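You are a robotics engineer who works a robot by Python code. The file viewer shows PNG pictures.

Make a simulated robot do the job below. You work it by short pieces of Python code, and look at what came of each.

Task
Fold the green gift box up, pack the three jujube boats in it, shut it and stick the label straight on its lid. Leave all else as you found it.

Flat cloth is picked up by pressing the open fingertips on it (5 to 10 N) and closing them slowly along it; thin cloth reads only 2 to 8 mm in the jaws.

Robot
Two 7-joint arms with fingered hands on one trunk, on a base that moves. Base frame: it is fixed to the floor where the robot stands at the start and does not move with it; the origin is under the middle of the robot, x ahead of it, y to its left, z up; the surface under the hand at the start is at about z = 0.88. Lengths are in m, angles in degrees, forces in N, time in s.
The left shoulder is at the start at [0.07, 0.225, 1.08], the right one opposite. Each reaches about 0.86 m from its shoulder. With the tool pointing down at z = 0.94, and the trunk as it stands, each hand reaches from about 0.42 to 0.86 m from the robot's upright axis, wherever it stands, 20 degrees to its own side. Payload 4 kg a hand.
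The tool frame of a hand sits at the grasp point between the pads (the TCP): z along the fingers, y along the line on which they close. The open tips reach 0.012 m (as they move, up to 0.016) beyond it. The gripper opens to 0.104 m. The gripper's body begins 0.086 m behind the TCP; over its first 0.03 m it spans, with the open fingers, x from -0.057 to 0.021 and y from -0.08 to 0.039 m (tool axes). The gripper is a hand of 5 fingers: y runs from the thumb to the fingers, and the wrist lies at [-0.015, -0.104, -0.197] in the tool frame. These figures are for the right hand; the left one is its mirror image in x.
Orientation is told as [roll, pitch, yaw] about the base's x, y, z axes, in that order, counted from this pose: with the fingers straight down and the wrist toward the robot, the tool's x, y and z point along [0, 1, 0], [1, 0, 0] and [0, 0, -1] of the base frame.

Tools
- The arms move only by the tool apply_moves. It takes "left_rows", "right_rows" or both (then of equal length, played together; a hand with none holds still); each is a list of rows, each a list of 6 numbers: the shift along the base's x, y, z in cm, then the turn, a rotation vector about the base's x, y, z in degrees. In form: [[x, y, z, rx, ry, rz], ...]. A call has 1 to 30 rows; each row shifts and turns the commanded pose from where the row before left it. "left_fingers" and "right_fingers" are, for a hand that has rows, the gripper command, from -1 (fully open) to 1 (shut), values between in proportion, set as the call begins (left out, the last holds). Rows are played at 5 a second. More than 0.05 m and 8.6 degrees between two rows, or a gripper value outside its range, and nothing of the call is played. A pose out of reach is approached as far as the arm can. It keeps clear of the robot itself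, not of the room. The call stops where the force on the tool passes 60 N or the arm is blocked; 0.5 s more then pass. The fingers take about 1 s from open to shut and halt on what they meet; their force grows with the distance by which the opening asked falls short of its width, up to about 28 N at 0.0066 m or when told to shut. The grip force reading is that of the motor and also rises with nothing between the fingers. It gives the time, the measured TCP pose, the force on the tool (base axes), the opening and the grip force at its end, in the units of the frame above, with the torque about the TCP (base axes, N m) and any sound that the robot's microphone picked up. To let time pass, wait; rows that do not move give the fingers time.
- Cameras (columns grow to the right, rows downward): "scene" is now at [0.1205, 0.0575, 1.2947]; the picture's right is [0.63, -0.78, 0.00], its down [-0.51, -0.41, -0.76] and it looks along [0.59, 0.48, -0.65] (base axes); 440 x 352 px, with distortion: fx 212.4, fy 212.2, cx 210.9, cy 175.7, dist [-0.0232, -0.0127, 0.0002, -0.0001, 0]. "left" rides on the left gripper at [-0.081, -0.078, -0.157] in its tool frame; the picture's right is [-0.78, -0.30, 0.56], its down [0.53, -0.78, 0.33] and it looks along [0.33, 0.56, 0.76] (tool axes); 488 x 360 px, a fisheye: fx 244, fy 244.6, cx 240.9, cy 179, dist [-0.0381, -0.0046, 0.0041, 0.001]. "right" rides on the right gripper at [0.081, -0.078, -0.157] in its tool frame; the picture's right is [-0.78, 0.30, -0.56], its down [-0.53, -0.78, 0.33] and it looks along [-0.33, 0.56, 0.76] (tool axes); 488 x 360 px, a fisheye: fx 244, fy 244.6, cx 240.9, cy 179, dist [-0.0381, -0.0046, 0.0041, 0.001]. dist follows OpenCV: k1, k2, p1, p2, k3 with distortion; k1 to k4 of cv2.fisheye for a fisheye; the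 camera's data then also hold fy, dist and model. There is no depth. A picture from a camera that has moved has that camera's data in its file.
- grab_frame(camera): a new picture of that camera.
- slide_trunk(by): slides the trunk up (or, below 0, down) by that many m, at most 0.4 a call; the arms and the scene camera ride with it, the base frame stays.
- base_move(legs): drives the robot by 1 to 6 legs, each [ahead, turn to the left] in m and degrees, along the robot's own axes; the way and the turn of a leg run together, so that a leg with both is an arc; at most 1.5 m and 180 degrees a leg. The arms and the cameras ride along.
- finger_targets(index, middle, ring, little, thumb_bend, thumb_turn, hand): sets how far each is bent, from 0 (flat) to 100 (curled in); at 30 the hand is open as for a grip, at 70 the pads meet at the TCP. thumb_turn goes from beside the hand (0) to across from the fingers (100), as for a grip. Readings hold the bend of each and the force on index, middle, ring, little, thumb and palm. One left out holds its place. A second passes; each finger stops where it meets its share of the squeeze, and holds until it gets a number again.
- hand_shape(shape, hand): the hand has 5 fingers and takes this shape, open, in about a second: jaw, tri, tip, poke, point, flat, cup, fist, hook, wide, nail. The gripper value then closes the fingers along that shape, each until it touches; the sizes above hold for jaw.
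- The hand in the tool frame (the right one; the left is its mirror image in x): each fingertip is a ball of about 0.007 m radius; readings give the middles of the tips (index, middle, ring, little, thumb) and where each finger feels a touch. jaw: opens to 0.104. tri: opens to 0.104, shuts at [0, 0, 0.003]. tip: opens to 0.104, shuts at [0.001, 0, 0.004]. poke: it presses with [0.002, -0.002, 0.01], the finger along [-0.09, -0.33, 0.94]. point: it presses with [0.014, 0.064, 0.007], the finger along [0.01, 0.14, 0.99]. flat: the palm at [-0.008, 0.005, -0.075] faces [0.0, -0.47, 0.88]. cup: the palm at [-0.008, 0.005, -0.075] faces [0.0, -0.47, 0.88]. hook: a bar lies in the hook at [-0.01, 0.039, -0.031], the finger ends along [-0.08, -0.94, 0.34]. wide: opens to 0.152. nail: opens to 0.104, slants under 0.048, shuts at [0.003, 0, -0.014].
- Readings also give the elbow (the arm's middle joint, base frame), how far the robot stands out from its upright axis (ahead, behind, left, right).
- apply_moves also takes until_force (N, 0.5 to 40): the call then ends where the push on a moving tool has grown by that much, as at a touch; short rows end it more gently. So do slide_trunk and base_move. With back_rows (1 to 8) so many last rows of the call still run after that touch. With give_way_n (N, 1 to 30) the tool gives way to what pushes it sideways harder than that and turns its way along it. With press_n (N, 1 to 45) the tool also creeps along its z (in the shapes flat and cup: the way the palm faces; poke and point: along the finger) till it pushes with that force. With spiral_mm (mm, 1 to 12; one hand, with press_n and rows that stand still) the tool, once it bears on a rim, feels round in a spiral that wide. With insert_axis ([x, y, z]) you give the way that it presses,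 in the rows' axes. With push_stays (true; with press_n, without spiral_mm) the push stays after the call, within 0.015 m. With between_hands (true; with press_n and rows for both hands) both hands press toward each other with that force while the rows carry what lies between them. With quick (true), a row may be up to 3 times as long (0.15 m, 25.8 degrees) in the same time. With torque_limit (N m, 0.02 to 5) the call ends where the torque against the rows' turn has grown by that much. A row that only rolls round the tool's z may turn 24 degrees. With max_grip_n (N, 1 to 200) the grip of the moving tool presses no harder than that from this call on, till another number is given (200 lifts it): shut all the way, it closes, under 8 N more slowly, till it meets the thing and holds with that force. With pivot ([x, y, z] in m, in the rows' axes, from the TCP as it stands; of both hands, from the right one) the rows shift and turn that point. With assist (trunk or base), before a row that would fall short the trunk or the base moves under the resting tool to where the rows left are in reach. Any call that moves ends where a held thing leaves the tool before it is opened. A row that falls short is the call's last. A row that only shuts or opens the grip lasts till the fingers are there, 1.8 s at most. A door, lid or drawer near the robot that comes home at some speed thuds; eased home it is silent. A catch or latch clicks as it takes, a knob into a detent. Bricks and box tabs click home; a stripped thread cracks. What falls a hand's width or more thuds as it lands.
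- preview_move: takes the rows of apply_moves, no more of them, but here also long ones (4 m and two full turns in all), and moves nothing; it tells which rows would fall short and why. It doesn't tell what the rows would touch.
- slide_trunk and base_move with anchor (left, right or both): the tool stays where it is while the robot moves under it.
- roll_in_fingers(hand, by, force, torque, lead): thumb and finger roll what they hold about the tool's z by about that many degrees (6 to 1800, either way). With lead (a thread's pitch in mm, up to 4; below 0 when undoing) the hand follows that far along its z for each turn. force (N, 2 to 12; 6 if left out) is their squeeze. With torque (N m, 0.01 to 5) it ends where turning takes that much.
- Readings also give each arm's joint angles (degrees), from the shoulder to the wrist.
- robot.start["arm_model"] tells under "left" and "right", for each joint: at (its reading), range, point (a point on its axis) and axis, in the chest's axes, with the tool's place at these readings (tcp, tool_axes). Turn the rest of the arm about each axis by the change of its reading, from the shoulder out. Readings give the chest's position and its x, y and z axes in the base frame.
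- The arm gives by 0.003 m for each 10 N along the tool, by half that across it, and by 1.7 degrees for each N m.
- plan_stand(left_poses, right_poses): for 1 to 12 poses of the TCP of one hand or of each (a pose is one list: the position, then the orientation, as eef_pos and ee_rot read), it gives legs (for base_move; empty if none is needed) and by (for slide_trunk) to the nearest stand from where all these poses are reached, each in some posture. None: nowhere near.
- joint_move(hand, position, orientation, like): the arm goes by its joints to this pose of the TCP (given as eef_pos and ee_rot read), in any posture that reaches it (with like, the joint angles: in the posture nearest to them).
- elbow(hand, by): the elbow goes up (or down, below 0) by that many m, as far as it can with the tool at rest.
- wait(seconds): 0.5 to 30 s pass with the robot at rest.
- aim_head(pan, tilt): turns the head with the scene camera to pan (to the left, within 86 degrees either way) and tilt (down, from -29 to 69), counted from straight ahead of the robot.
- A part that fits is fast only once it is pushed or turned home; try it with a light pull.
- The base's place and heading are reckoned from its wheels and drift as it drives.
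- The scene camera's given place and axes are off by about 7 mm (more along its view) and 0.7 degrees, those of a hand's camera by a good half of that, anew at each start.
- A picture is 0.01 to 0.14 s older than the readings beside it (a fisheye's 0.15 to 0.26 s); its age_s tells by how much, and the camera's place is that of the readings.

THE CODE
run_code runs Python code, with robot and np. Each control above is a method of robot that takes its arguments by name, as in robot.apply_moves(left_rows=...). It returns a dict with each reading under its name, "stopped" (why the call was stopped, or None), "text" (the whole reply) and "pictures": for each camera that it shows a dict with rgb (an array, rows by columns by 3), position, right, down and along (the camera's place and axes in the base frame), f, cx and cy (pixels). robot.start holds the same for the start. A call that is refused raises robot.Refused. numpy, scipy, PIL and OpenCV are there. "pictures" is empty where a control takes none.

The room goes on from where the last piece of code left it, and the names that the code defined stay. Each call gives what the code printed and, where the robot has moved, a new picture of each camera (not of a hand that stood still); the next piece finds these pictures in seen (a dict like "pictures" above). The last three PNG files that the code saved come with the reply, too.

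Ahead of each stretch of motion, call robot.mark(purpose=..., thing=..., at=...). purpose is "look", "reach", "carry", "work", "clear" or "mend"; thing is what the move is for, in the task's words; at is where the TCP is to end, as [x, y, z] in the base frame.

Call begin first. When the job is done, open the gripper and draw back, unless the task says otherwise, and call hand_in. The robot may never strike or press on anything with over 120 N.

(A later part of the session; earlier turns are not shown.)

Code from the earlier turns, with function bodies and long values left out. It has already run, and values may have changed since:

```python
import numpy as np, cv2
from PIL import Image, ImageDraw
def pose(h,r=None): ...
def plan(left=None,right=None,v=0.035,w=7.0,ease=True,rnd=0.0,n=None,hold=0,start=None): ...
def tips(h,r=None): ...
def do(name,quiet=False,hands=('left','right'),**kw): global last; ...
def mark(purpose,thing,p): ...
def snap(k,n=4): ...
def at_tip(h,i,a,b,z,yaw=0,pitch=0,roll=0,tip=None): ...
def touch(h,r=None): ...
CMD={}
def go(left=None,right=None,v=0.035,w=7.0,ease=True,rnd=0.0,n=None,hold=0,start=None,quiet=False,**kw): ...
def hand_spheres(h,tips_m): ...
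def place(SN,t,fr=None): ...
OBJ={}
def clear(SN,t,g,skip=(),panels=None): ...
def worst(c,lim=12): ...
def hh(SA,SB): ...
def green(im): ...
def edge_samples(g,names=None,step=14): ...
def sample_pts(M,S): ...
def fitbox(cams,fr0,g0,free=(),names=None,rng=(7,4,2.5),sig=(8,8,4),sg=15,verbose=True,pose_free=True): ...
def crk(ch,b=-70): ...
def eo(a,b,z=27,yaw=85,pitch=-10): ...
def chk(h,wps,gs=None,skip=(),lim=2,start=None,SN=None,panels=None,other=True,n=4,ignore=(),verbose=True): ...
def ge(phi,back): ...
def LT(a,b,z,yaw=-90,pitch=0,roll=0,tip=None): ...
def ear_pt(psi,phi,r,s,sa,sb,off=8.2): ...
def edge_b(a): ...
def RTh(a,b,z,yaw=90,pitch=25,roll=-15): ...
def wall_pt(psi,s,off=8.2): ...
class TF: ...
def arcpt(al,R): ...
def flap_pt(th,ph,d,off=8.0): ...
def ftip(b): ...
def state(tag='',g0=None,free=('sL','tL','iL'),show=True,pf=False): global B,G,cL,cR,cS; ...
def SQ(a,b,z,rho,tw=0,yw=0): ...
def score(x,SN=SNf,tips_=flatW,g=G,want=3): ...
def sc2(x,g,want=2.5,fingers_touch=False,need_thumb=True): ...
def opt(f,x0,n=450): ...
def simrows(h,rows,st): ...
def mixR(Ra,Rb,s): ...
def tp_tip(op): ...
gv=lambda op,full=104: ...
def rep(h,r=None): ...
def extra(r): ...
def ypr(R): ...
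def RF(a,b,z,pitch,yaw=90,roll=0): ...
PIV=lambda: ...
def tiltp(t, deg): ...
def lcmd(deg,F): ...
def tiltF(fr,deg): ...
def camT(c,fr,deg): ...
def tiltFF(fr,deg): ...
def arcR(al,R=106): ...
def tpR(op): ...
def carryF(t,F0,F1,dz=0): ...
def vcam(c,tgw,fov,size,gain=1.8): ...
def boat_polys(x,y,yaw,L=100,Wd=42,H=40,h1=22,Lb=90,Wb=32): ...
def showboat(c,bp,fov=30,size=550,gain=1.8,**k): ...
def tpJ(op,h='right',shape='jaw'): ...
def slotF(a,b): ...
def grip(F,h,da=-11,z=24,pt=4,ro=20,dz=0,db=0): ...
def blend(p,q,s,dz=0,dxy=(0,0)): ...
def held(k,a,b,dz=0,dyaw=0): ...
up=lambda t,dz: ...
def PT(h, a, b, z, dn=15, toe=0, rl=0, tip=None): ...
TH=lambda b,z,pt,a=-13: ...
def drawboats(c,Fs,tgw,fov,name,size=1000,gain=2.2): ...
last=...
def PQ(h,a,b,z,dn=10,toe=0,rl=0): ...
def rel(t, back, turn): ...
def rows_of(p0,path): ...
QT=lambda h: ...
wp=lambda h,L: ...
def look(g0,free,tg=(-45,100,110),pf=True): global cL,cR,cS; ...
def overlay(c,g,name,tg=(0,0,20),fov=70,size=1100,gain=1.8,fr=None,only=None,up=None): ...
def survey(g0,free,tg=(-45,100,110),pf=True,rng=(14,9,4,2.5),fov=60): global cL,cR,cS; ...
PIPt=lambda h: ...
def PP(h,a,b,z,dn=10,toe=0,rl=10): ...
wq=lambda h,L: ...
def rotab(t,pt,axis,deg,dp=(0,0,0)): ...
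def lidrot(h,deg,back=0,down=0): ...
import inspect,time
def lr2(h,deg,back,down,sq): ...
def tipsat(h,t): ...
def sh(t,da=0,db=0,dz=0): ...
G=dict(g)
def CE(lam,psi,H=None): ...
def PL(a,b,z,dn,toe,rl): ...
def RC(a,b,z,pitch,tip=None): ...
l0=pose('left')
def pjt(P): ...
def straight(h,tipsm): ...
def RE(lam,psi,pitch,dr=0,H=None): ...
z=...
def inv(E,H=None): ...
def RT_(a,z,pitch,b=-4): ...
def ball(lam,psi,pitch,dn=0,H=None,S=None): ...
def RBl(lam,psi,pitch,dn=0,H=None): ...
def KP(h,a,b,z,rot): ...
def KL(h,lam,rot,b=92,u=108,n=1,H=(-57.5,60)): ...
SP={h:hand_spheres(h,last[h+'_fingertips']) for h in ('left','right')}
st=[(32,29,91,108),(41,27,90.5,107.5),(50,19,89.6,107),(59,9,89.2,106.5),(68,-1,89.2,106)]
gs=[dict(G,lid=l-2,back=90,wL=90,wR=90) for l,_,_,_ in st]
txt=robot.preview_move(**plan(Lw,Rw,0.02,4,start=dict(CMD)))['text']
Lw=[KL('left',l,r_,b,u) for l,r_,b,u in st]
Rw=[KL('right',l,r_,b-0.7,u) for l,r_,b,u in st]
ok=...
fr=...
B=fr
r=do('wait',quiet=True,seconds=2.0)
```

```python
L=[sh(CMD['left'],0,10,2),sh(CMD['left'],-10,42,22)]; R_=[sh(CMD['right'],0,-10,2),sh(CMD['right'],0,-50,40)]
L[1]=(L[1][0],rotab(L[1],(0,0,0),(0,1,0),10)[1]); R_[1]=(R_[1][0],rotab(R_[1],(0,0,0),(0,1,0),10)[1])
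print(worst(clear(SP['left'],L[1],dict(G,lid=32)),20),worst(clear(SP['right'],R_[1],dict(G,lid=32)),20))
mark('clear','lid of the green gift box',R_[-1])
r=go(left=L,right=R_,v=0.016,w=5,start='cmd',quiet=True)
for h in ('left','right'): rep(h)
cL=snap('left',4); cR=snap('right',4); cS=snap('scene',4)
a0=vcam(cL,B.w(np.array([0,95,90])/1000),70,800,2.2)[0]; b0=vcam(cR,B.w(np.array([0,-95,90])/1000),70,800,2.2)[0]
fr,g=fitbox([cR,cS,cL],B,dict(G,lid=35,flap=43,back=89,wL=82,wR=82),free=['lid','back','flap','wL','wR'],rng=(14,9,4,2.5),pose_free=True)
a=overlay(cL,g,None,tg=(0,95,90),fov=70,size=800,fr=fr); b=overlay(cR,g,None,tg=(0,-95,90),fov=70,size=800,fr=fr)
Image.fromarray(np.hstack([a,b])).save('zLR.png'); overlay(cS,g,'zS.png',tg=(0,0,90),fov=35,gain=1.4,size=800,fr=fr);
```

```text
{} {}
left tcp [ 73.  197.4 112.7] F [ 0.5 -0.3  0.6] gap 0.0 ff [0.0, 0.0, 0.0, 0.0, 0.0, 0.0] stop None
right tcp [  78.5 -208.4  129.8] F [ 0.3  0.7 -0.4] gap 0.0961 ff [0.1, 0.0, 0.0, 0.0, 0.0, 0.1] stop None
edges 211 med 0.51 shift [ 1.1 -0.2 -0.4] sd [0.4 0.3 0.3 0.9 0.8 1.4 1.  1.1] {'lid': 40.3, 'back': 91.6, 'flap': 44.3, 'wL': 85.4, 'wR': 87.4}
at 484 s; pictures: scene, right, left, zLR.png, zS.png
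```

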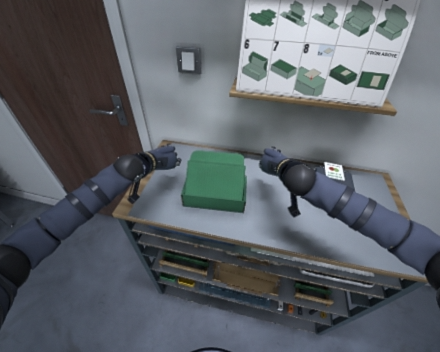

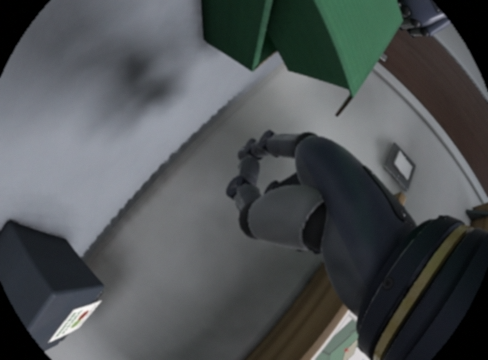

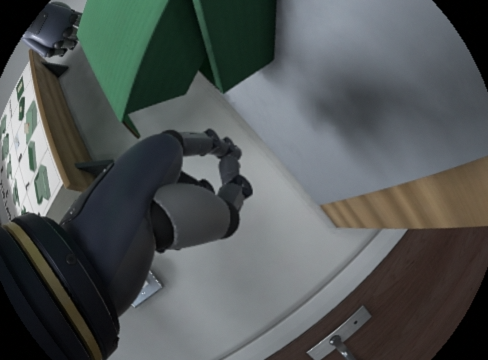

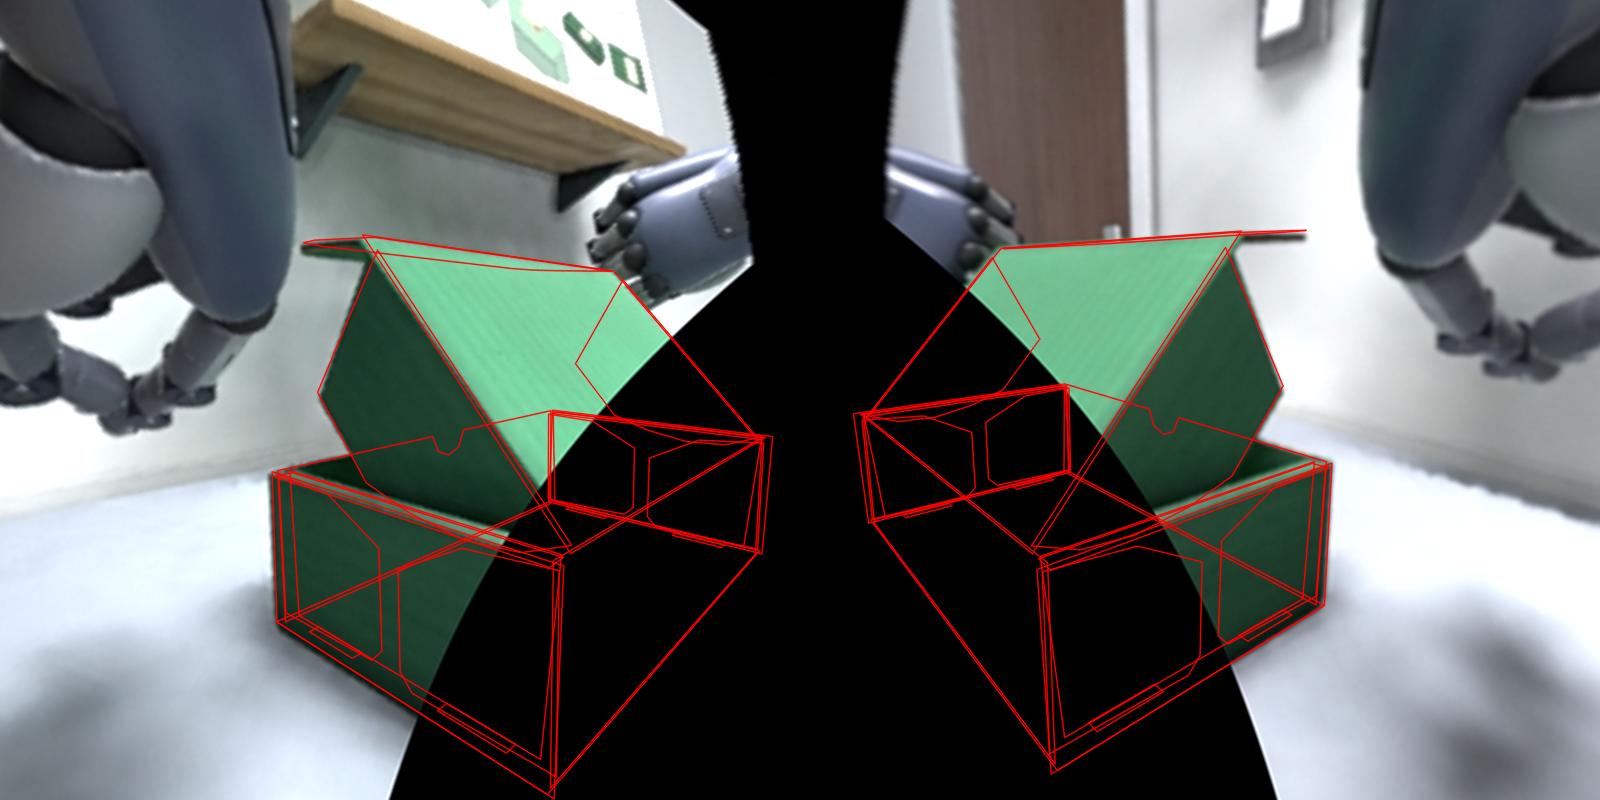

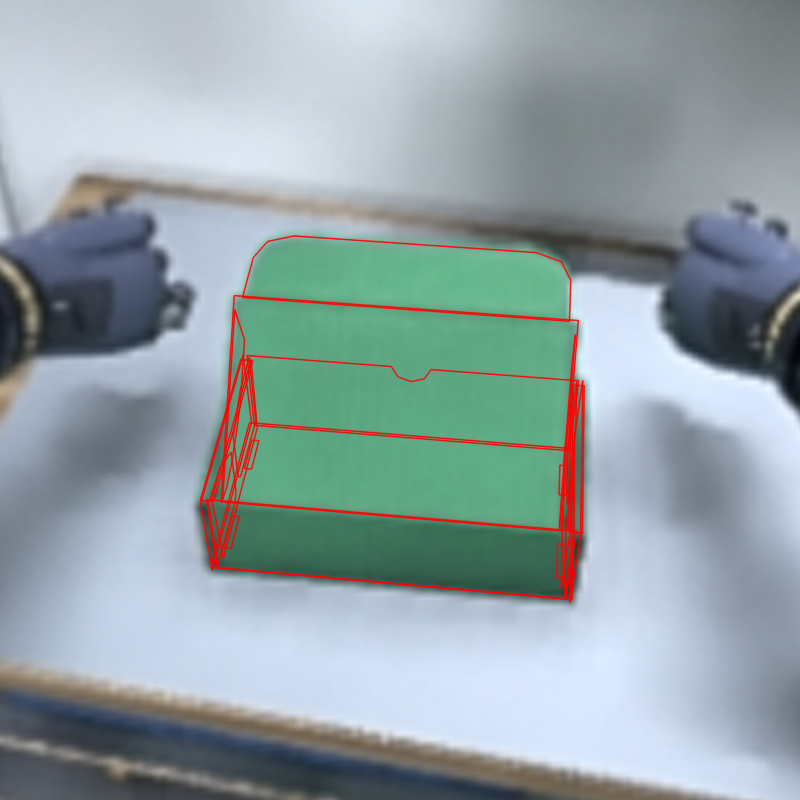

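```python
B=fr; G.update(lid=42,back=90,flap=45,wL=86,wR=86); HH=np.array([-56.3,60.3])
print(np.array(tpJ(0.045,'right','jaw'))*1000 if True else '', gv(0.045,0.104) if True else '')
TJ=np.array(tpJ(0.045,'right','jaw')); TJ=TJ/1000 if np.abs(TJ).max()>1 else TJ
def jig(lam,psi,d,H=None,df=0,dt=0,T=None,b=8,out=False):
    T=TJ if T is None else np.array(T); H=HH if H is None else np.array(H)
    f=T[:2].mean(0); th=T[4]; v=(f-th)[1:]*1000; s=np.linalg.norm(v)
    C,E=CE(lam,psi,H); ph=np.radians(lam+psi-90); t=np.array([np.cos(ph),-np.sin(ph)]); n=np.array([np.sin(ph),np.cos(ph)])
    Pf=C+d*t+(7.3-df)*n; l=np.radians(lam); ul=np.array([np.sin(l),np.cos(l)]); nl=np.array([-np.cos(l),np.sin(l)])
    q=Pf-H; hn=(8.0-dt)-q@nl; u=q@ul-np.sqrt(s*s-hn*hn); Pt=H+u*ul+(8.0-dt)*nl
    w=Pf-Pt; pitch=np.degrees(np.arctan2(-w[1],w[0]))-np.degrees(np.arctan2(v[1],v[0]))
    T_=at_tip('right',1,Pf[0],b,Pf[1],0,pitch,0,tip=np.array([0,f[1],f[2]]))
    if out: print((lam,psi,d),'Pf',Pf.round(1),'Pt',Pt.round(1),'u %.0f pitch %.1f'%(u,pitch),'E',E.round(1))
    return T_
SJ=straight('right',TJ)
JP=[(42,45,39),(47,62,37.5),(52,80,36),(57,95,34.5),(61,103,34),(66,105,32)]
ws=[jig(*x,out=True) for x in JP]
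LA=(15,18,14); lb=PL(-66.5,2,30,*LA)
for x,t in zip(JP,ws): print(worst(clear(SJ,t,dict(G,lid=x[0],flap=x[1])),12),hh(place(SP['left'],lb),place(SJ,t)))
pre=(ws[0][0]-ws[0][1][:,2]*0.02,ws[0][1])
t0=pose('right')
Rw=[(t0[0]+B.R@np.array([-0.02,0,0.05]),blend(t0,pre,0.3)[1]),(sh(pre,-10,-120,30)[0],blend(t0,pre,0.75)[1]),sh(pre,-4,-20,14),pre]
chk('right',Rw,G,SN=SJ,lim=5,other=False); chk('right',Rw[:2],G,SN=hand_spheres('right',np.array(tpJ(0.104,'right','jaw'))),lim=5,other=False)
fin=[at_tip('right',4,19,8,85,0,12,0,tip=TJ[4]),at_tip('right',4,22,8,68.5,0,0,0,tip=TJ[4])]
print(robot.preview_move(**plan(None,Rw+ws+fin,0.05,8))['text'].split('\n')[0])
l0=pose('left')
Lw=[(l0[0]+B.R@np.array([-0.075,0.0,-0.015]),blend(l0,lb,0.5)[1]),PL(-92,125,52,*LA),PL(-92,40,36,*LA),PL(-76,2,30,*LA)]
chk('left',Lw,G,lim=5,other=False); print(robot.preview_move(**plan(Lw,None,0.05,8))['text'].split('\n')[0])
```

```text
[[  6.       7.0225   4.    ]
 [-11.       7.0225   4.    ]
 [-27.5      8.0225   0.    ]
 [-42.       8.0225 -15.    ]
 [  0.      -8.0225   3.    ]] 0.13461538461538458
code255:9: RuntimeWarning: invalid value encountered in sqrt
  q=Pf-H; hn=(8.0-dt)-q@nl; u=q@ul-np.sqrt(s*s-hn*hn); Pt=H+u*ul+(8.0-dt)*nl
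(42, 45, 39) Pf [ 57.3 152.9] Pt [nan nan] u nan pitch nan E [ 70.  146.3]
(47, 62, 37.5) Pf [ 63.5 131.4] Pt [nan nan] u nan pitch nan E [ 74.3 120. ]
(52, 80, 36) Pf [ 63.7 110.7] Pt [nan nan] u nan pitch nan E [70.2 94.9]
(57, 95, 34.5) Pf [60.4 94.3] Pt [nan nan] u nan pitch nan E [61.8 76. ]
(61, 103, 34) Pf [58.1 84. ] Pt [nan nan] u nan pitch nan E [55.9 65.2]
(66, 105, 32) Pf [58.3 75.4] Pt [nan nan] u nan pitch nan E [54.1 55.1]
{} (nan, 'index1', 'index1')
{} (nan, 'index1', 'index1')
{} (nan, 'index1', 'index1')
{} (nan, 'index1', 'index1')
{} (nan, 'index1', 'index1')
{} (nan, 'index1', 'index1')
numpy/linalg/_linalg.py:2431: RuntimeWarning: invalid value encountered in det
  r = _umath_linalg.det(a, signature=signature)
Traceback (most recent call last):
  File "code255", line 21, in <module>
    Rw=[(t0[0]+B.R@np.array([-0.02,0,0.05]),blend(t0,pre,0.3)[1]),(sh(pre,-10,-120,30)[0],blend(t0,pre,0.75)[1]),sh(pre,-4,-20,14),pre]
                                            ~~~~~^^^^^^^^^^^^
  File "code181", line 14, in blend
    def blend(p,q,s,dz=0,dxy=(0,0)): return (p[0]*(1-s)+q[0]*s+np.array([dxy[0],dxy[1],dz])/1000,mixR(p[1],q[1],s))
                                                                                                 ~~~~^^^^^^^^^^^^^
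  File "code117", line 1, in mixR
    def mixR(Ra,Rb,s): return Slerp([0,1],Rot.from_matrix([Ra,Rb]))(s).as_matrix()
                                          ~~~~~~~~~~~~~~~^^^^^^^^^
numpy.linalg.LinAlgError: SVD did not converge
at 484 s; pictures: none, as the robot has not moved
```

```python
TJ=np.array(tpJ(45,'right','jaw')); print(TJ*1000)
SJ=straight('right',TJ)
ws=[jig(*x,out=True) for x in JP]
for x,t in zip(JP,ws): print(worst(clear(SJ,t,dict(G,lid=x[0],flap=x[1])),12),hh(place(SP['left'],lb),place(SJ,t)))
pre=(ws[0][0]-ws[0][1][:,2]*0.02,ws[0][1])
t0=pose('right')
Rw=[(t0[0]+B.R@np.array([-0.02,0,0.05]),blend(t0,pre,0.3)[1]),(sh(pre,-10,-120,30)[0],blend(t0,pre,0.75)[1]),sh(pre,-4,-20,14),pre]
chk('right',Rw,G,SN=SJ,lim=5,other=False); chk('right',Rw[:2],G,SN=hand_spheres('right',np.array(tpJ(104,'right','jaw'))),lim=5,other=False)
fin=[at_tip('right',4,19,8,85,0,12,0,tip=TJ[4]),at_tip('right',4,22,8,68.5,0,0,0,tip=TJ[4])]
print(robot.preview_move(**plan(None,Rw+ws+fin,0.05,8))['text'].split('\n')[0])
l0=pose('left')
Lw=[(l0[0]+B.R@np.array([-0.075,0.0,-0.015]),blend(l0,lb,0.5)[1]),PL(-92,125,52,*LA),PL(-92,40,36,*LA),PL(-76,2,30,*LA)]
chk('left',Lw,G,lim=5,other=False); print(robot.preview_move(**plan(Lw,None,0.05,8))['text'].split('\n')[0])
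```

```text
[[  6.   29.5   4. ]
 [-11.   29.5   4. ]
 [-27.5  30.5   0. ]
 [-42.   30.5 -15. ]
 [  0.  -30.5   3. ]]
(42, 45, 39) Pf [ 57.3 152.9] Pt [1.000e-01 1.348e+02] u 93 pitch -18.5 E [ 70.  146.3]
(47, 62, 37.5) Pf [ 63.5 131.4] Pt [  3.7 127.2] u 89 pitch -5.1 E [ 74.3 120. ]
(52, 80, 36) Pf [ 63.7 110.7] Pt [  4.1 117.6] u 83 pitch 5.7 E [70.2 94.9]
(57, 95, 34.5) Pf [60.4 94.3] Pt [  1.8 107.6] u 75 pitch 11.8 E [61.8 76. ]
(61, 103, 34) Pf [58.1 84. ] Pt [  0.6 101. ] u 69 pitch 15.5 E [55.9 65.2]
(66, 105, 32) Pf [58.3 75.4] Pt [ 1.5 94.8] u 67 pitch 17.9 E [54.1 55.1]
{'lid': (1.6, 'thumb3'), 'flap': (3.2, 'middle3')} (78.2, 'little1', 'thumb2')
{'lid': (1.9, 'thumb3'), 'flap': (3.6, 'middle3')} (82.2, 'little1', 'thumb2')
{'lid': (2.1, 'thumb3'), 'flap': (3.6, 'middle3')} (80.1, 'ring1', 'thumb3')
{'lid': (2.3, 'thumb3'), 'flap': (3.2, 'middle3')} (75.3, 'ring1', 'thumb3')
{'lid': (2.5, 'thumb3'), 'flap': (2.8, 'middle3')} (72.8, 'ring1', 'thumb3')
{'flap': (2.6, 'middle3'), 'lid': (2.7, 'thumb3'), 'front': (9.5, 'index3')} (72.8, 'ring1', 'thumb3')
clear {}
clear {}
every row is in reach
clear {}
every row is in reach
at 484 s; pictures: scene
```

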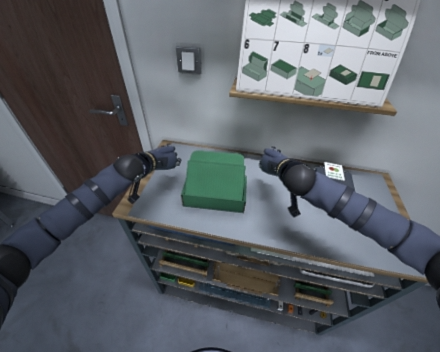

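```python
mark('reach','tuck flap of the green gift box',pre)
r=do('hand_shape',quiet=True,shape='jaw',hand='right')
CMD['right']=pose('right'); CMD['left']=pose('left')
r=go(left=Lw,right=Rw,v=0.035,w=7,start='cmd',quiet=True,rnd=0.012,right_fingers=gv(0.045,0.104),max_grip_n=200)
print(np.array(last['right_fingertips'])*1000,last['right_bend'],last['right_finger_gap']); rep('right'); rep('left'); print(tips('left')[0])
cL=snap('left',4); cR=snap('right',4); cS=snap('scene',4)
fr,g=fitbox([cR,cS,cL],B,G,free=['lid','back','flap'],rng=(6,4,2.5),pose_free=True)
a=overlay(cL,G,None,tg=(0,60,90),fov=70,size=800); b=overlay(cR,G,None,tg=(20,10,130),fov=75,size=800)
Image.fromarray(np.hstack([a,b])).save('zLR.png')
```

```text
[[  5.8  30.5   4.1]
 [-10.6  28.8   3.5]
 [-27.1  31.    0.1]
 [-42.1  31.7 -11.6]
 [  0.4 -30.2   3.2]] [53.0, 53.0, 52.0, 53.0, 51.0, 100.0] 0.0448
right tcp [ 21.9   9.2 162.4] F [ 0.  -0.3 -0.2] gap 0.0448 ff [0.0, 0.0, 0.0, 0.0, 0.0, 0.1] stop None
left tcp [-51.5  58.8  54.4] F [ 0.8 -0.   0.4] gap 0.0 ff [0.0, 0.0, 0.1, 0.0, 0.0, 0.0] stop None
[-76.4   4.4  32. ]
edges 235 med 1.15 shift [-3.4  2.7  0.4] sd [0.2 0.1 0.1 0.8 0.6 1.1] {'lid': 47.1, 'back': 87.1, 'flap': 35.0}
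at 489 s; pictures: scene, right, left, zLR.png
```

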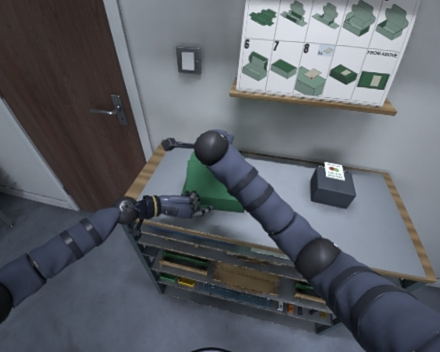

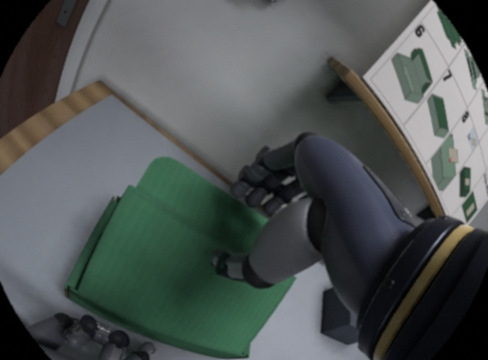

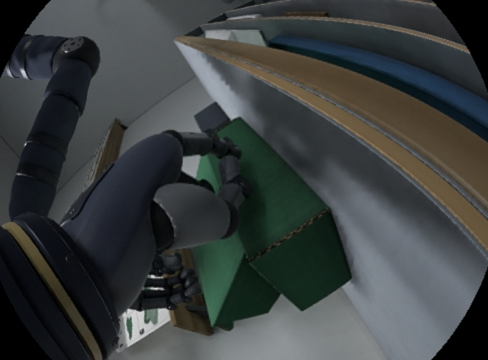

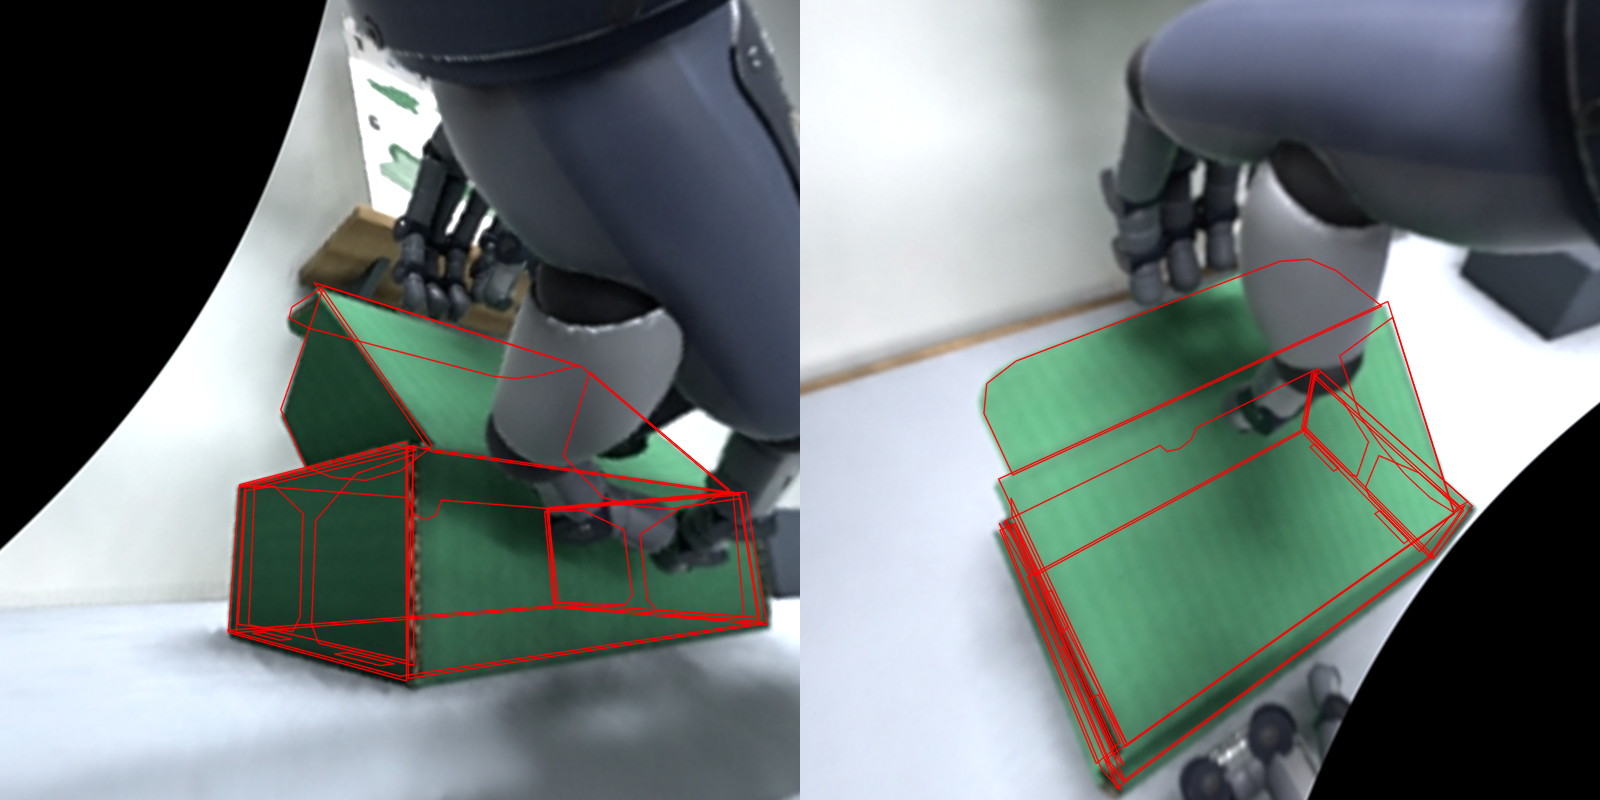

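```python
B=fr; G.update(lid=46,back=88,flap=43); HH=np.array([-58.3,60.0])
TJ=np.array(last['right_fingertips']); SJ=straight('right',TJ)
tp_=tips('left')[0]; print(tp_)
Lw=[sh(CMD['left'],-65.6-tp_[0],0,0)]
JP=[(44,43,39),(47.5,60,37.5)]
Rw=[jig(*x,out=True) for x in JP]
mark('work','tuck flap of the green gift box',Rw[-1])
r=go(left=[Lw[0]],right=[Rw[0]],v=0.008,w=3,start='cmd',quiet=True)
rep('right'); rep('left'); print(touch('right'),touch('left'))
r=go(right=[Rw[1]],v=0.007,w=3,start='cmd',quiet=True)
rep('right'); rep('left'); print(touch('right'),touch('left')); print(tips('right'))
def state(H=None):
    H=HH if H is None else np.array(H); T=tips('right'); tc={t[0]:np.array(t[2]) for t in (touch('right') or [])}
    out={}
    if 4 in tc:
        d=tc[4][[0,2]]-H; out['lam']=np.degrees(np.arctan2(d[0],d[1]))+np.degrees(0.8/np.linalg.norm(d)); out['u']=np.linalg.norm(d)
        C=H+112.1*np.array([np.sin(np.radians(out['lam'])),np.cos(np.radians(out['lam']))]); out['C']=C.round(1)
        for i in (0,1,2):
            if i in tc:
                e=tc[i][[0,2]]-C; dd=np.linalg.norm(e); f=np.arctan2(e[0],e[1])+0.8/dd; out[i]=(round(np.degrees(f)-out['lam'],1),round(dd,1),(C+51.4*np.array([np.sin(f),np.cos(f)])).round(1))
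    return out
print(state())
```

```text
[-72.9   2.2  32. ]
(44, 43, 39) Pf [ 58.1 150. ] Pt [  0.8 132.7] u 93 pitch -17.3 E [ 70.9 143.3]
(47.5, 60, 37.5) Pf [ 62.3 131.4] Pt [  2.6 126.7] u 90 pitch -5.1 E [ 73.4 120.3]
right tcp [ 28.1   8.7 144.7] F [-0.1  0.4  1.8] gap 0.0453 ff [0.1, 0.9, 0.0, 0.0, 0.0, 0.0] stop None
left tcp [-41.7  53.8  53.6] F [-0.3  0.3  0.3] gap 0.0 ff [0.1, 0.1, 0.0, 0.0, 0.0, 0.0] stop None
[(1, 'box', [58.6, -3.7, 141.9], 'rel', [2.0, -1.8, -8.0])] None
right tcp [ 33.    6.6 132.3] F [ 0.7 -0.2  1.5] gap 0.046 ff [0.0, 1.7, 0.0, 0.1, 0.0, 0.0] stop None
left tcp [-41.6  53.8  53.5] F [ 0.2 -0.   0.5] gap 0.0 ff [0.1, 0.0, 0.2, 0.0, 0.1, 0.0] stop None
[(1, 'box', [63.4, -4.4, 123.4], 'rel', [-0.1, 0.8, -7.5])] None
[[ 63.7  12.5 130.9]
 [ 63.6  -5.3 130.9]
 [ 64.  -20.4 134.8]
 [ 63.7 -35.4 146.4]
 [  2.3   6.2 127. ]]
{}
at 492 s; pictures: scene, right, left
```

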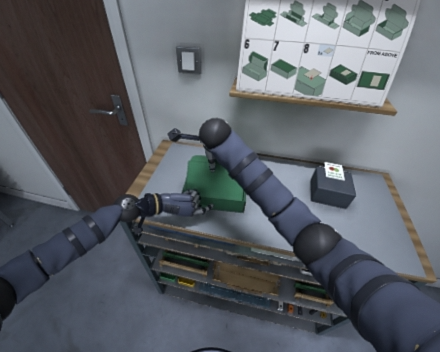

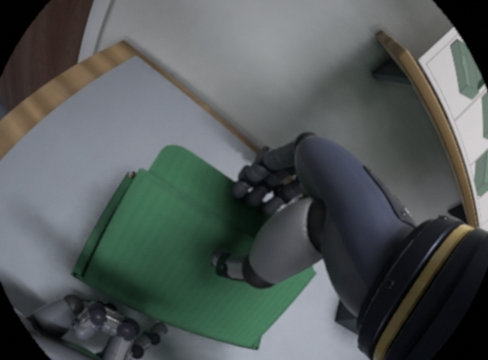

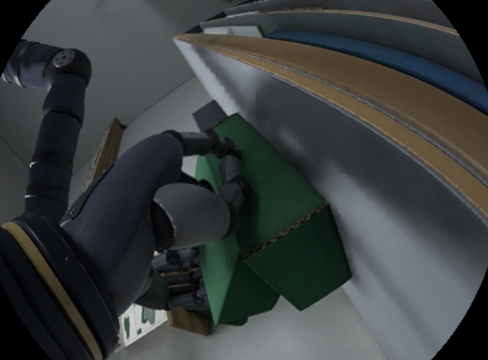

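```python
JP=[(52.5,78,36),(56.5,92,35)]
Rw=[jig(*x,out=True) for x in JP]
mark('work','tuck flap of the green gift box',Rw[-1])
r=go(right=Rw,v=0.007,w=3,start='cmd',quiet=True,until_force=12)
rep('right'); rep('left'); print(touch('right'),touch('left')); print(tips('right')); print(state())
cL=snap('left',4); cR=snap('right',4); cS=snap('scene',4)
g0=dict(G,lid=58.5,flap=90)
fr,g=fitbox([cR,cS,cL],B,g0,free=['lid','back'],rng=(8,4,2.5),pose_free=True)
a=overlay(cL,g,None,tg=(0,60,70),fov=70,size=800,fr=fr); b=overlay(cR,g,None,tg=(20,30,90),fov=60,size=800,fr=fr)
Image.fromarray(np.hstack([a,b])).save('zLR.png')
Image.fromarray(vcam(cR,B.w(np.array([45,40,80])/1000),45,1000,1.8)[0]).save('zR.png')
```

```text
(52.5, 78, 36) Pf [ 62.8 110.4] Pt [  3.3 117.4] u 84 pitch 6.1 E [69.7 94.9]
(56.5, 92, 35) Pf [59.7 95.8] Pt [  1.3 109.1] u 77 pitch 12.2 E [62. 78.]
right tcp [ 31.9   7.8 105. ] F [ 2.8 -0.2  1.4] gap 0.0457 ff [0.2, 2.5, 0.0, 0.1, 0.0, 0.0] stop None
left tcp [-41.8  54.   53.5] F [-0.8  1.2  0.7] gap 0.0 ff [1.7, 0.0, 0.0, 0.0, 0.0, 0.0] stop None
[(1, 'box', [57.7, -4.7, 87.5], 'rel', [-3.1, -0.6, -7.4])] [(0, 'box', [-62.3, -0.9, 30.3], 'rel', [4.9, -0.3, 0.5])]
[[ 60.9  13.7  94.9]
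 [ 60.8  -4.1  94.9]
 [ 62.3 -19.2  98.6]
 [ 65.3 -34.2 109.8]
 [  1.    7.4 108.7]]
{}
edges 247 med 0.93 shift [-2.5 -0.8 -0.9] sd [0.3 0.1 0.1 0.4 0.4] {'lid': 56.6, 'back': 91.3}
at 495 s; pictures: scene, right, zLR.png, zR.png
```

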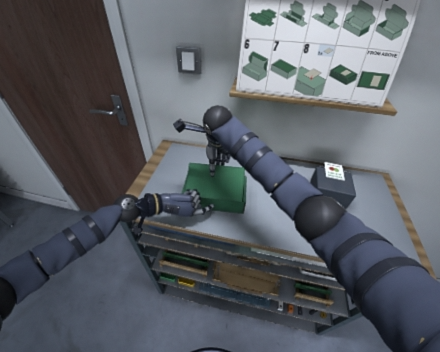

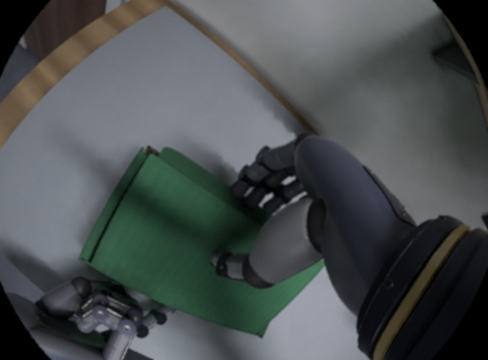

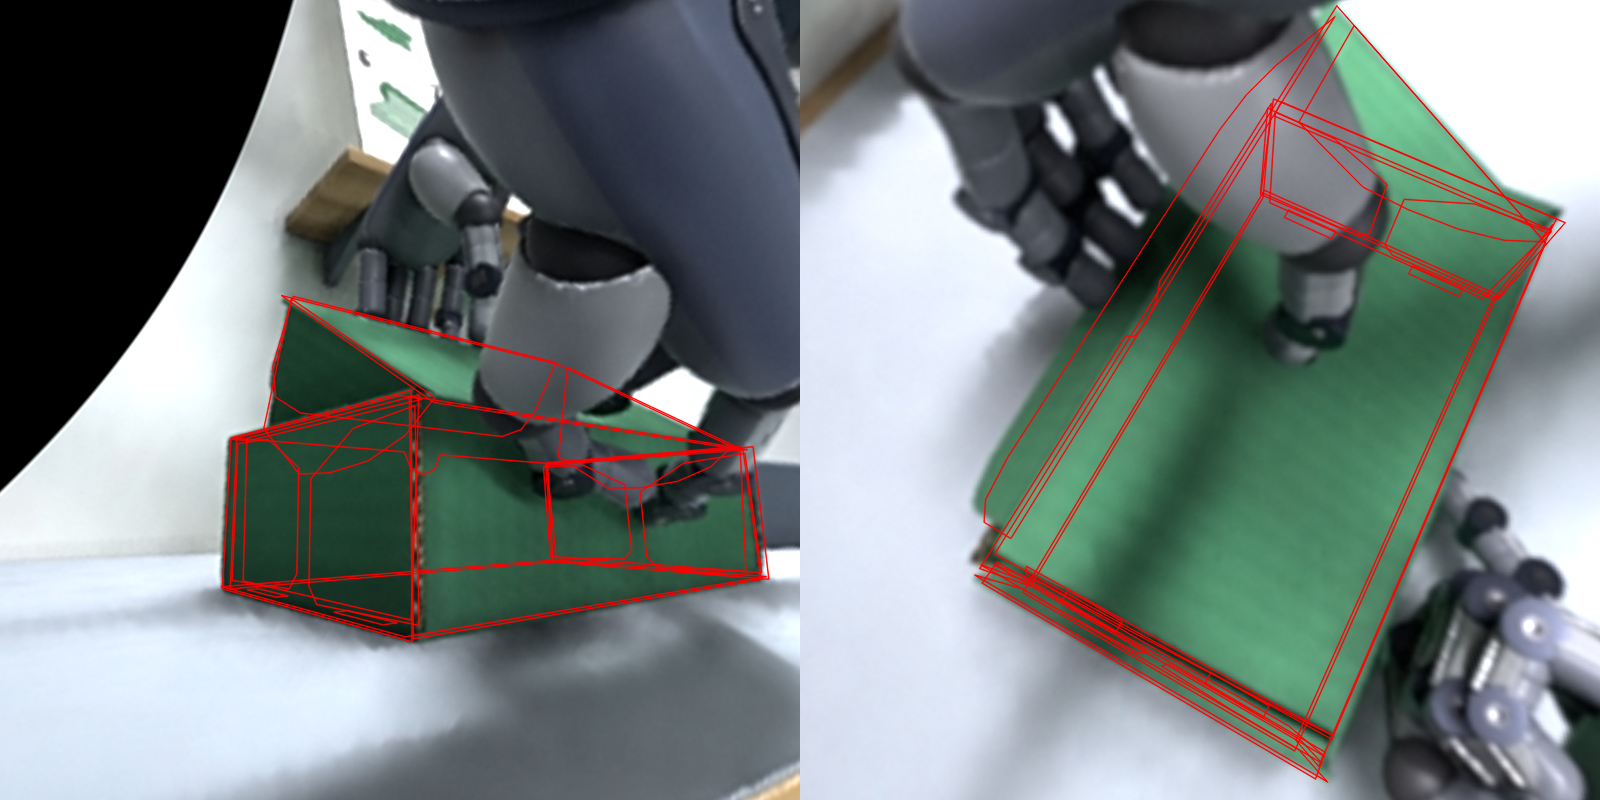

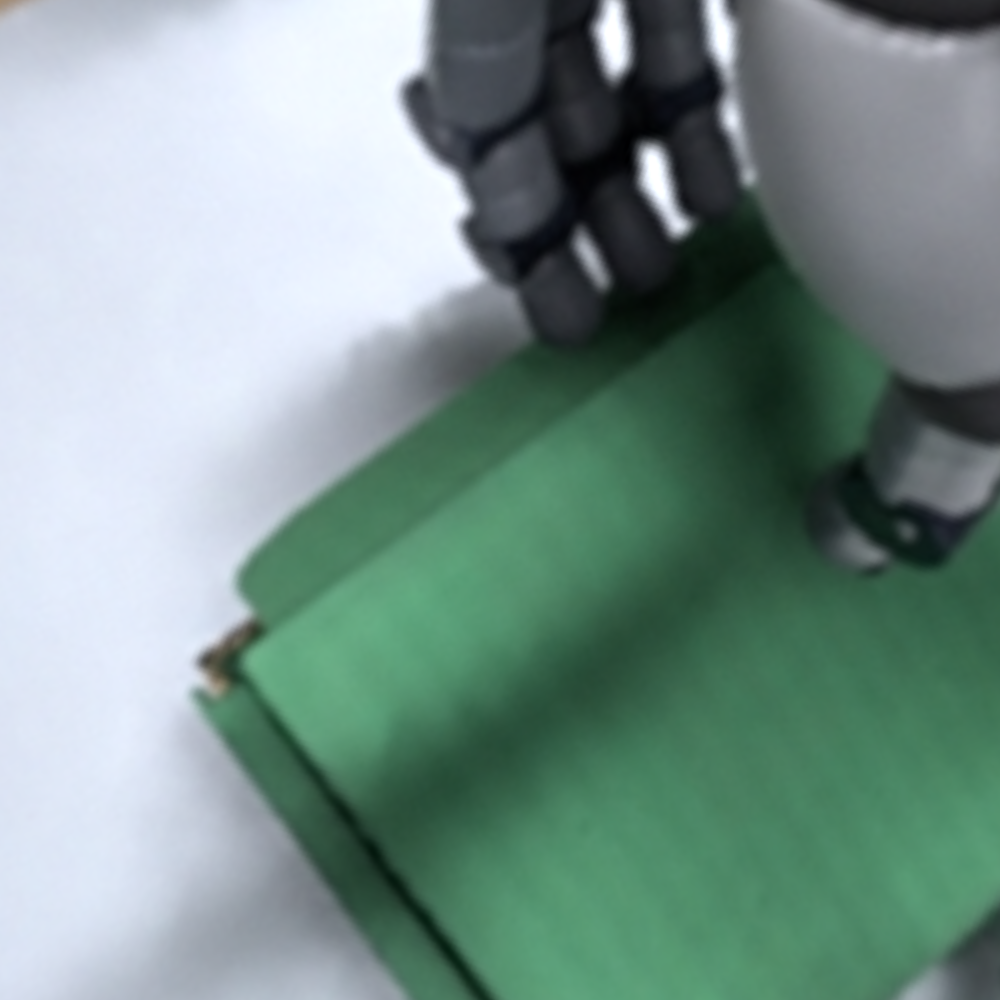

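```python
im,pj,rf=vcam(cR,B.w(np.array([45,40,80])/1000),45,1000,1.8)
oc_=np.array(cR['position']); print(B.l(oc_)*1000)
def hit(rf,c,px,z):
    d=np.array(rf(np.array(px,float))).ravel(); o=B.l(np.array(c['position']))*1000; d=B.R.T@d; return (o+d*(z-o[2])/d[2]).round(1)
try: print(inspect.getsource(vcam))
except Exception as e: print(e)
for nm,pts,z in (('E',[(300,515),(420,423),(520,350)],78),('C',[(243,665),(330,590),(500,463),(700,320)],119),('wall',[(200,662),(230,642),(255,624)],59),('sidecorner',[(192,692)],59)):
    print(nm,[hit(rf,cR,p,z) for p in pts])
z=vcam(cR,B.w(np.array([55,88,62])/1000),14,900,2.0); Image.fromarray(z[0]).save('zR.png')
```

```text
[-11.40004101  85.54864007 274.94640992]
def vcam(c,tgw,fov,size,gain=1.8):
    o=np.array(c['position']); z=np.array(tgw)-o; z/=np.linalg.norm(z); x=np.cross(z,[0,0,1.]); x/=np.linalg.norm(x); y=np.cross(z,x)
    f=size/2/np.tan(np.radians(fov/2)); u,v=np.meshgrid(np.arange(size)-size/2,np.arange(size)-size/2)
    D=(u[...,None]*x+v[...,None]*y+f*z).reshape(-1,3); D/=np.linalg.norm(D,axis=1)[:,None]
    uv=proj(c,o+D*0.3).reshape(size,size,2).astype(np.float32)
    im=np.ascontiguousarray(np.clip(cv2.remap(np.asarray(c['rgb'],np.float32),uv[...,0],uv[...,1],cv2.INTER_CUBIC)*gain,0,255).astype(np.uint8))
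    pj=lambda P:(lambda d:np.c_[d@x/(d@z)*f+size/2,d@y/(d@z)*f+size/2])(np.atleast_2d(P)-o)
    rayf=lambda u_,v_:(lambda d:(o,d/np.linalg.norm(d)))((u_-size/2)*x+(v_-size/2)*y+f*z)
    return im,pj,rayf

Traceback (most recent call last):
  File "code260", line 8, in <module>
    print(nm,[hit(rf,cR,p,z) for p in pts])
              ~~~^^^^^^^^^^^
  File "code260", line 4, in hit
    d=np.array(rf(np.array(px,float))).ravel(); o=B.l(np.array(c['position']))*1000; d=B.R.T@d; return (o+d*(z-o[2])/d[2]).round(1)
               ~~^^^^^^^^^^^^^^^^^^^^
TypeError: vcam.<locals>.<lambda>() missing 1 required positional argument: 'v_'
at 495 s; pictures: none, as the robot has not moved
```

```python
def hit(rf,px,z):
    o,d=rf(*px); o=B.l(o)*1000; d=B.R.T@d; return (o+d*(z-o[2])/d[2]).round(1)
for nm,pts,z in (('E',[(300,515),(420,423),(520,350)],78),('C',[(243,665),(330,590),(500,463),(700,320)],119),('wall',[(200,662),(230,642),(255,624)],59),('sidecorner',[(192,692)],59)):
    print(nm,[hit(rf,p,z) for p in pts])
im,pj,rf2=vcam(cR,B.w(np.array([55,88,62])/1000),14,900,2.0)
for a_ in (50,55,60,65):
    P=pj(np.array([B.w(np.array([a_,b_,59])/1000) for b_ in (102,112)])); cv2.line(im,tuple(P[0].astype(int)),tuple(P[1].astype(int)),(255,0,0),1); cv2.putText(im,str(a_),tuple(P[1].astype(int)),0,0.6,(255,0,0))
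Image.fromarray(im).save('zR.png')
```

```text
E [array([65.2, 68.2, 78. ]), array([65.9, 41.4, 78. ]), array([66. , 18.3, 78. ])]
C [array([ 36.9,  89.8, 119. ]), array([ 38. ,  74.9, 119. ]), array([ 38. ,  45.7, 119. ]), array([ 37.2,   8.8, 119. ])]
wall [array([60.9, 97.3, 59. ]), array([60.5, 90.9, 59. ]), array([60.5, 85.4, 59. ])]
sidecorner [array([ 57.2, 101.5,  59. ])]
at 495 s; pictures: zR.png
```

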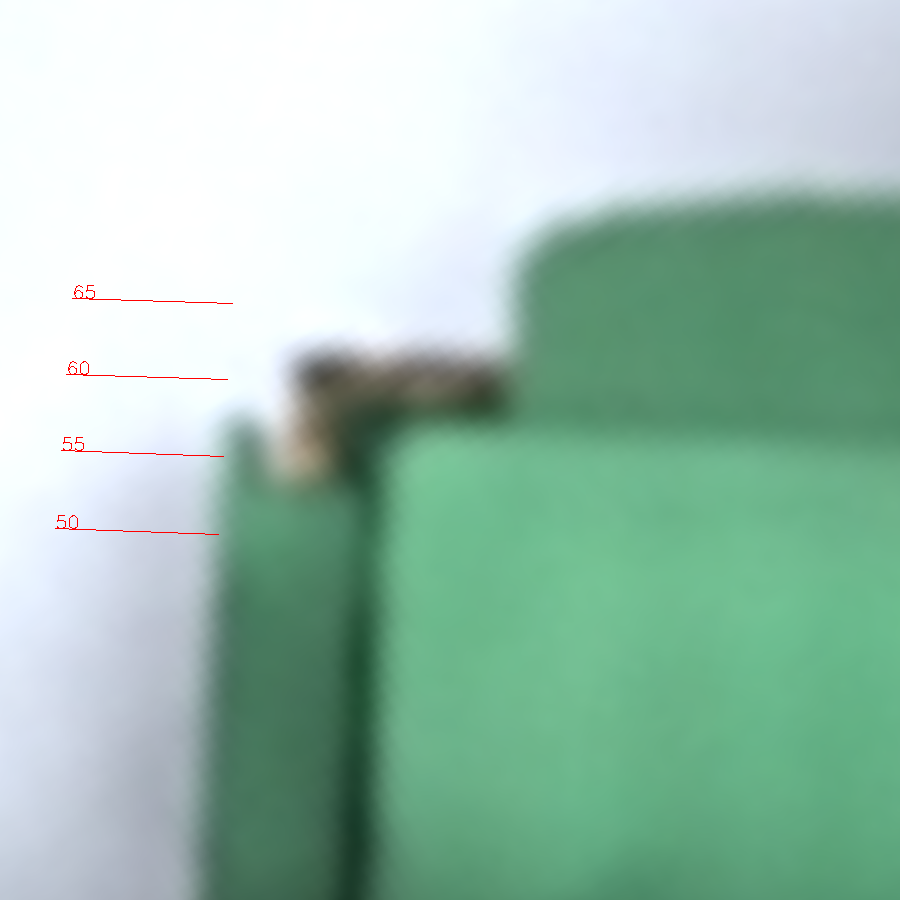

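```python
JP=[(59,96,33),(61.5,102,32)]
Rw=[jig(*x,out=True,df=2.2,dt=0.5) for x in JP]
mark('work','tuck flap of the green gift box',Rw[-1])
r=go(right=Rw,v=0.005,w=3,start='cmd',quiet=True,until_force=8)
rep('right'); rep('left'); print(touch('right'),touch('left')); print(tips('right')); print(state())
cR=snap('right',4)
im,pj,rf=vcam(cR,B.w(np.array([52,60,65])/1000),32,1000,2.0)
for a_ in (50,55,60,65):
    P=pj(np.array([B.w(np.array([a_,b_,59])/1000) for b_ in (102,110)])); cv2.line(im,tuple(P[0].astype(int)),tuple(P[1].astype(int)),(255,0,0),1); cv2.putText(im,str(a_),tuple(P[1].astype(int)),0,0.6,(255,0,0))
Image.fromarray(im).save('zR.png'); print(B.l(np.array(cR['position']))*1000)
```

```text
(59, 96, 33) Pf [56.4 90. ] Pt [ -2.2 102.5] u 70 pitch 11.5 E [59.5 71.2]
(61.5, 102, 32) Pf [54.2 84.3] Pt [-4.1 98. ] u 66 pitch 12.7 E [54.8 64.2]
right tcp [28.2  8.  95.1] F [ 4.4 -1.2  2.5] gap 0.0462 ff [1.2, 3.7, 0.0, 0.1, 0.0, 0.1] stop None
left tcp [-41.9  54.   53.4] F [-2.  -0.  -0.4] gap 0.0961 ff [1.6, 0.2, 0.0, 0.0, 0.0, 0.0] stop None
[(0, 'box', [50.9, 14.5, 83.4], 'rel', [-6.2, 0.7, -1.2]), (1, 'box', [51.7, -3.8, 82.1], 'rel', [-4.4, -1.4, -3.6])] [(0, 'box', [-61.3, -1.1, 30.2], 'rel', [6.5, -0.4, -0.4])]
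[[ 57.1  13.8  84.6]
 [ 56.1  -2.4  85.7]
 [ 58.5 -19.1  88.3]
 [ 61.8 -34.1  99.5]
 [ -2.6   7.6  99.2]]
{}
[-13.76024735  87.09449884 265.8520314 ]
at 496 s; pictures: scene, right, left, zR.png
```

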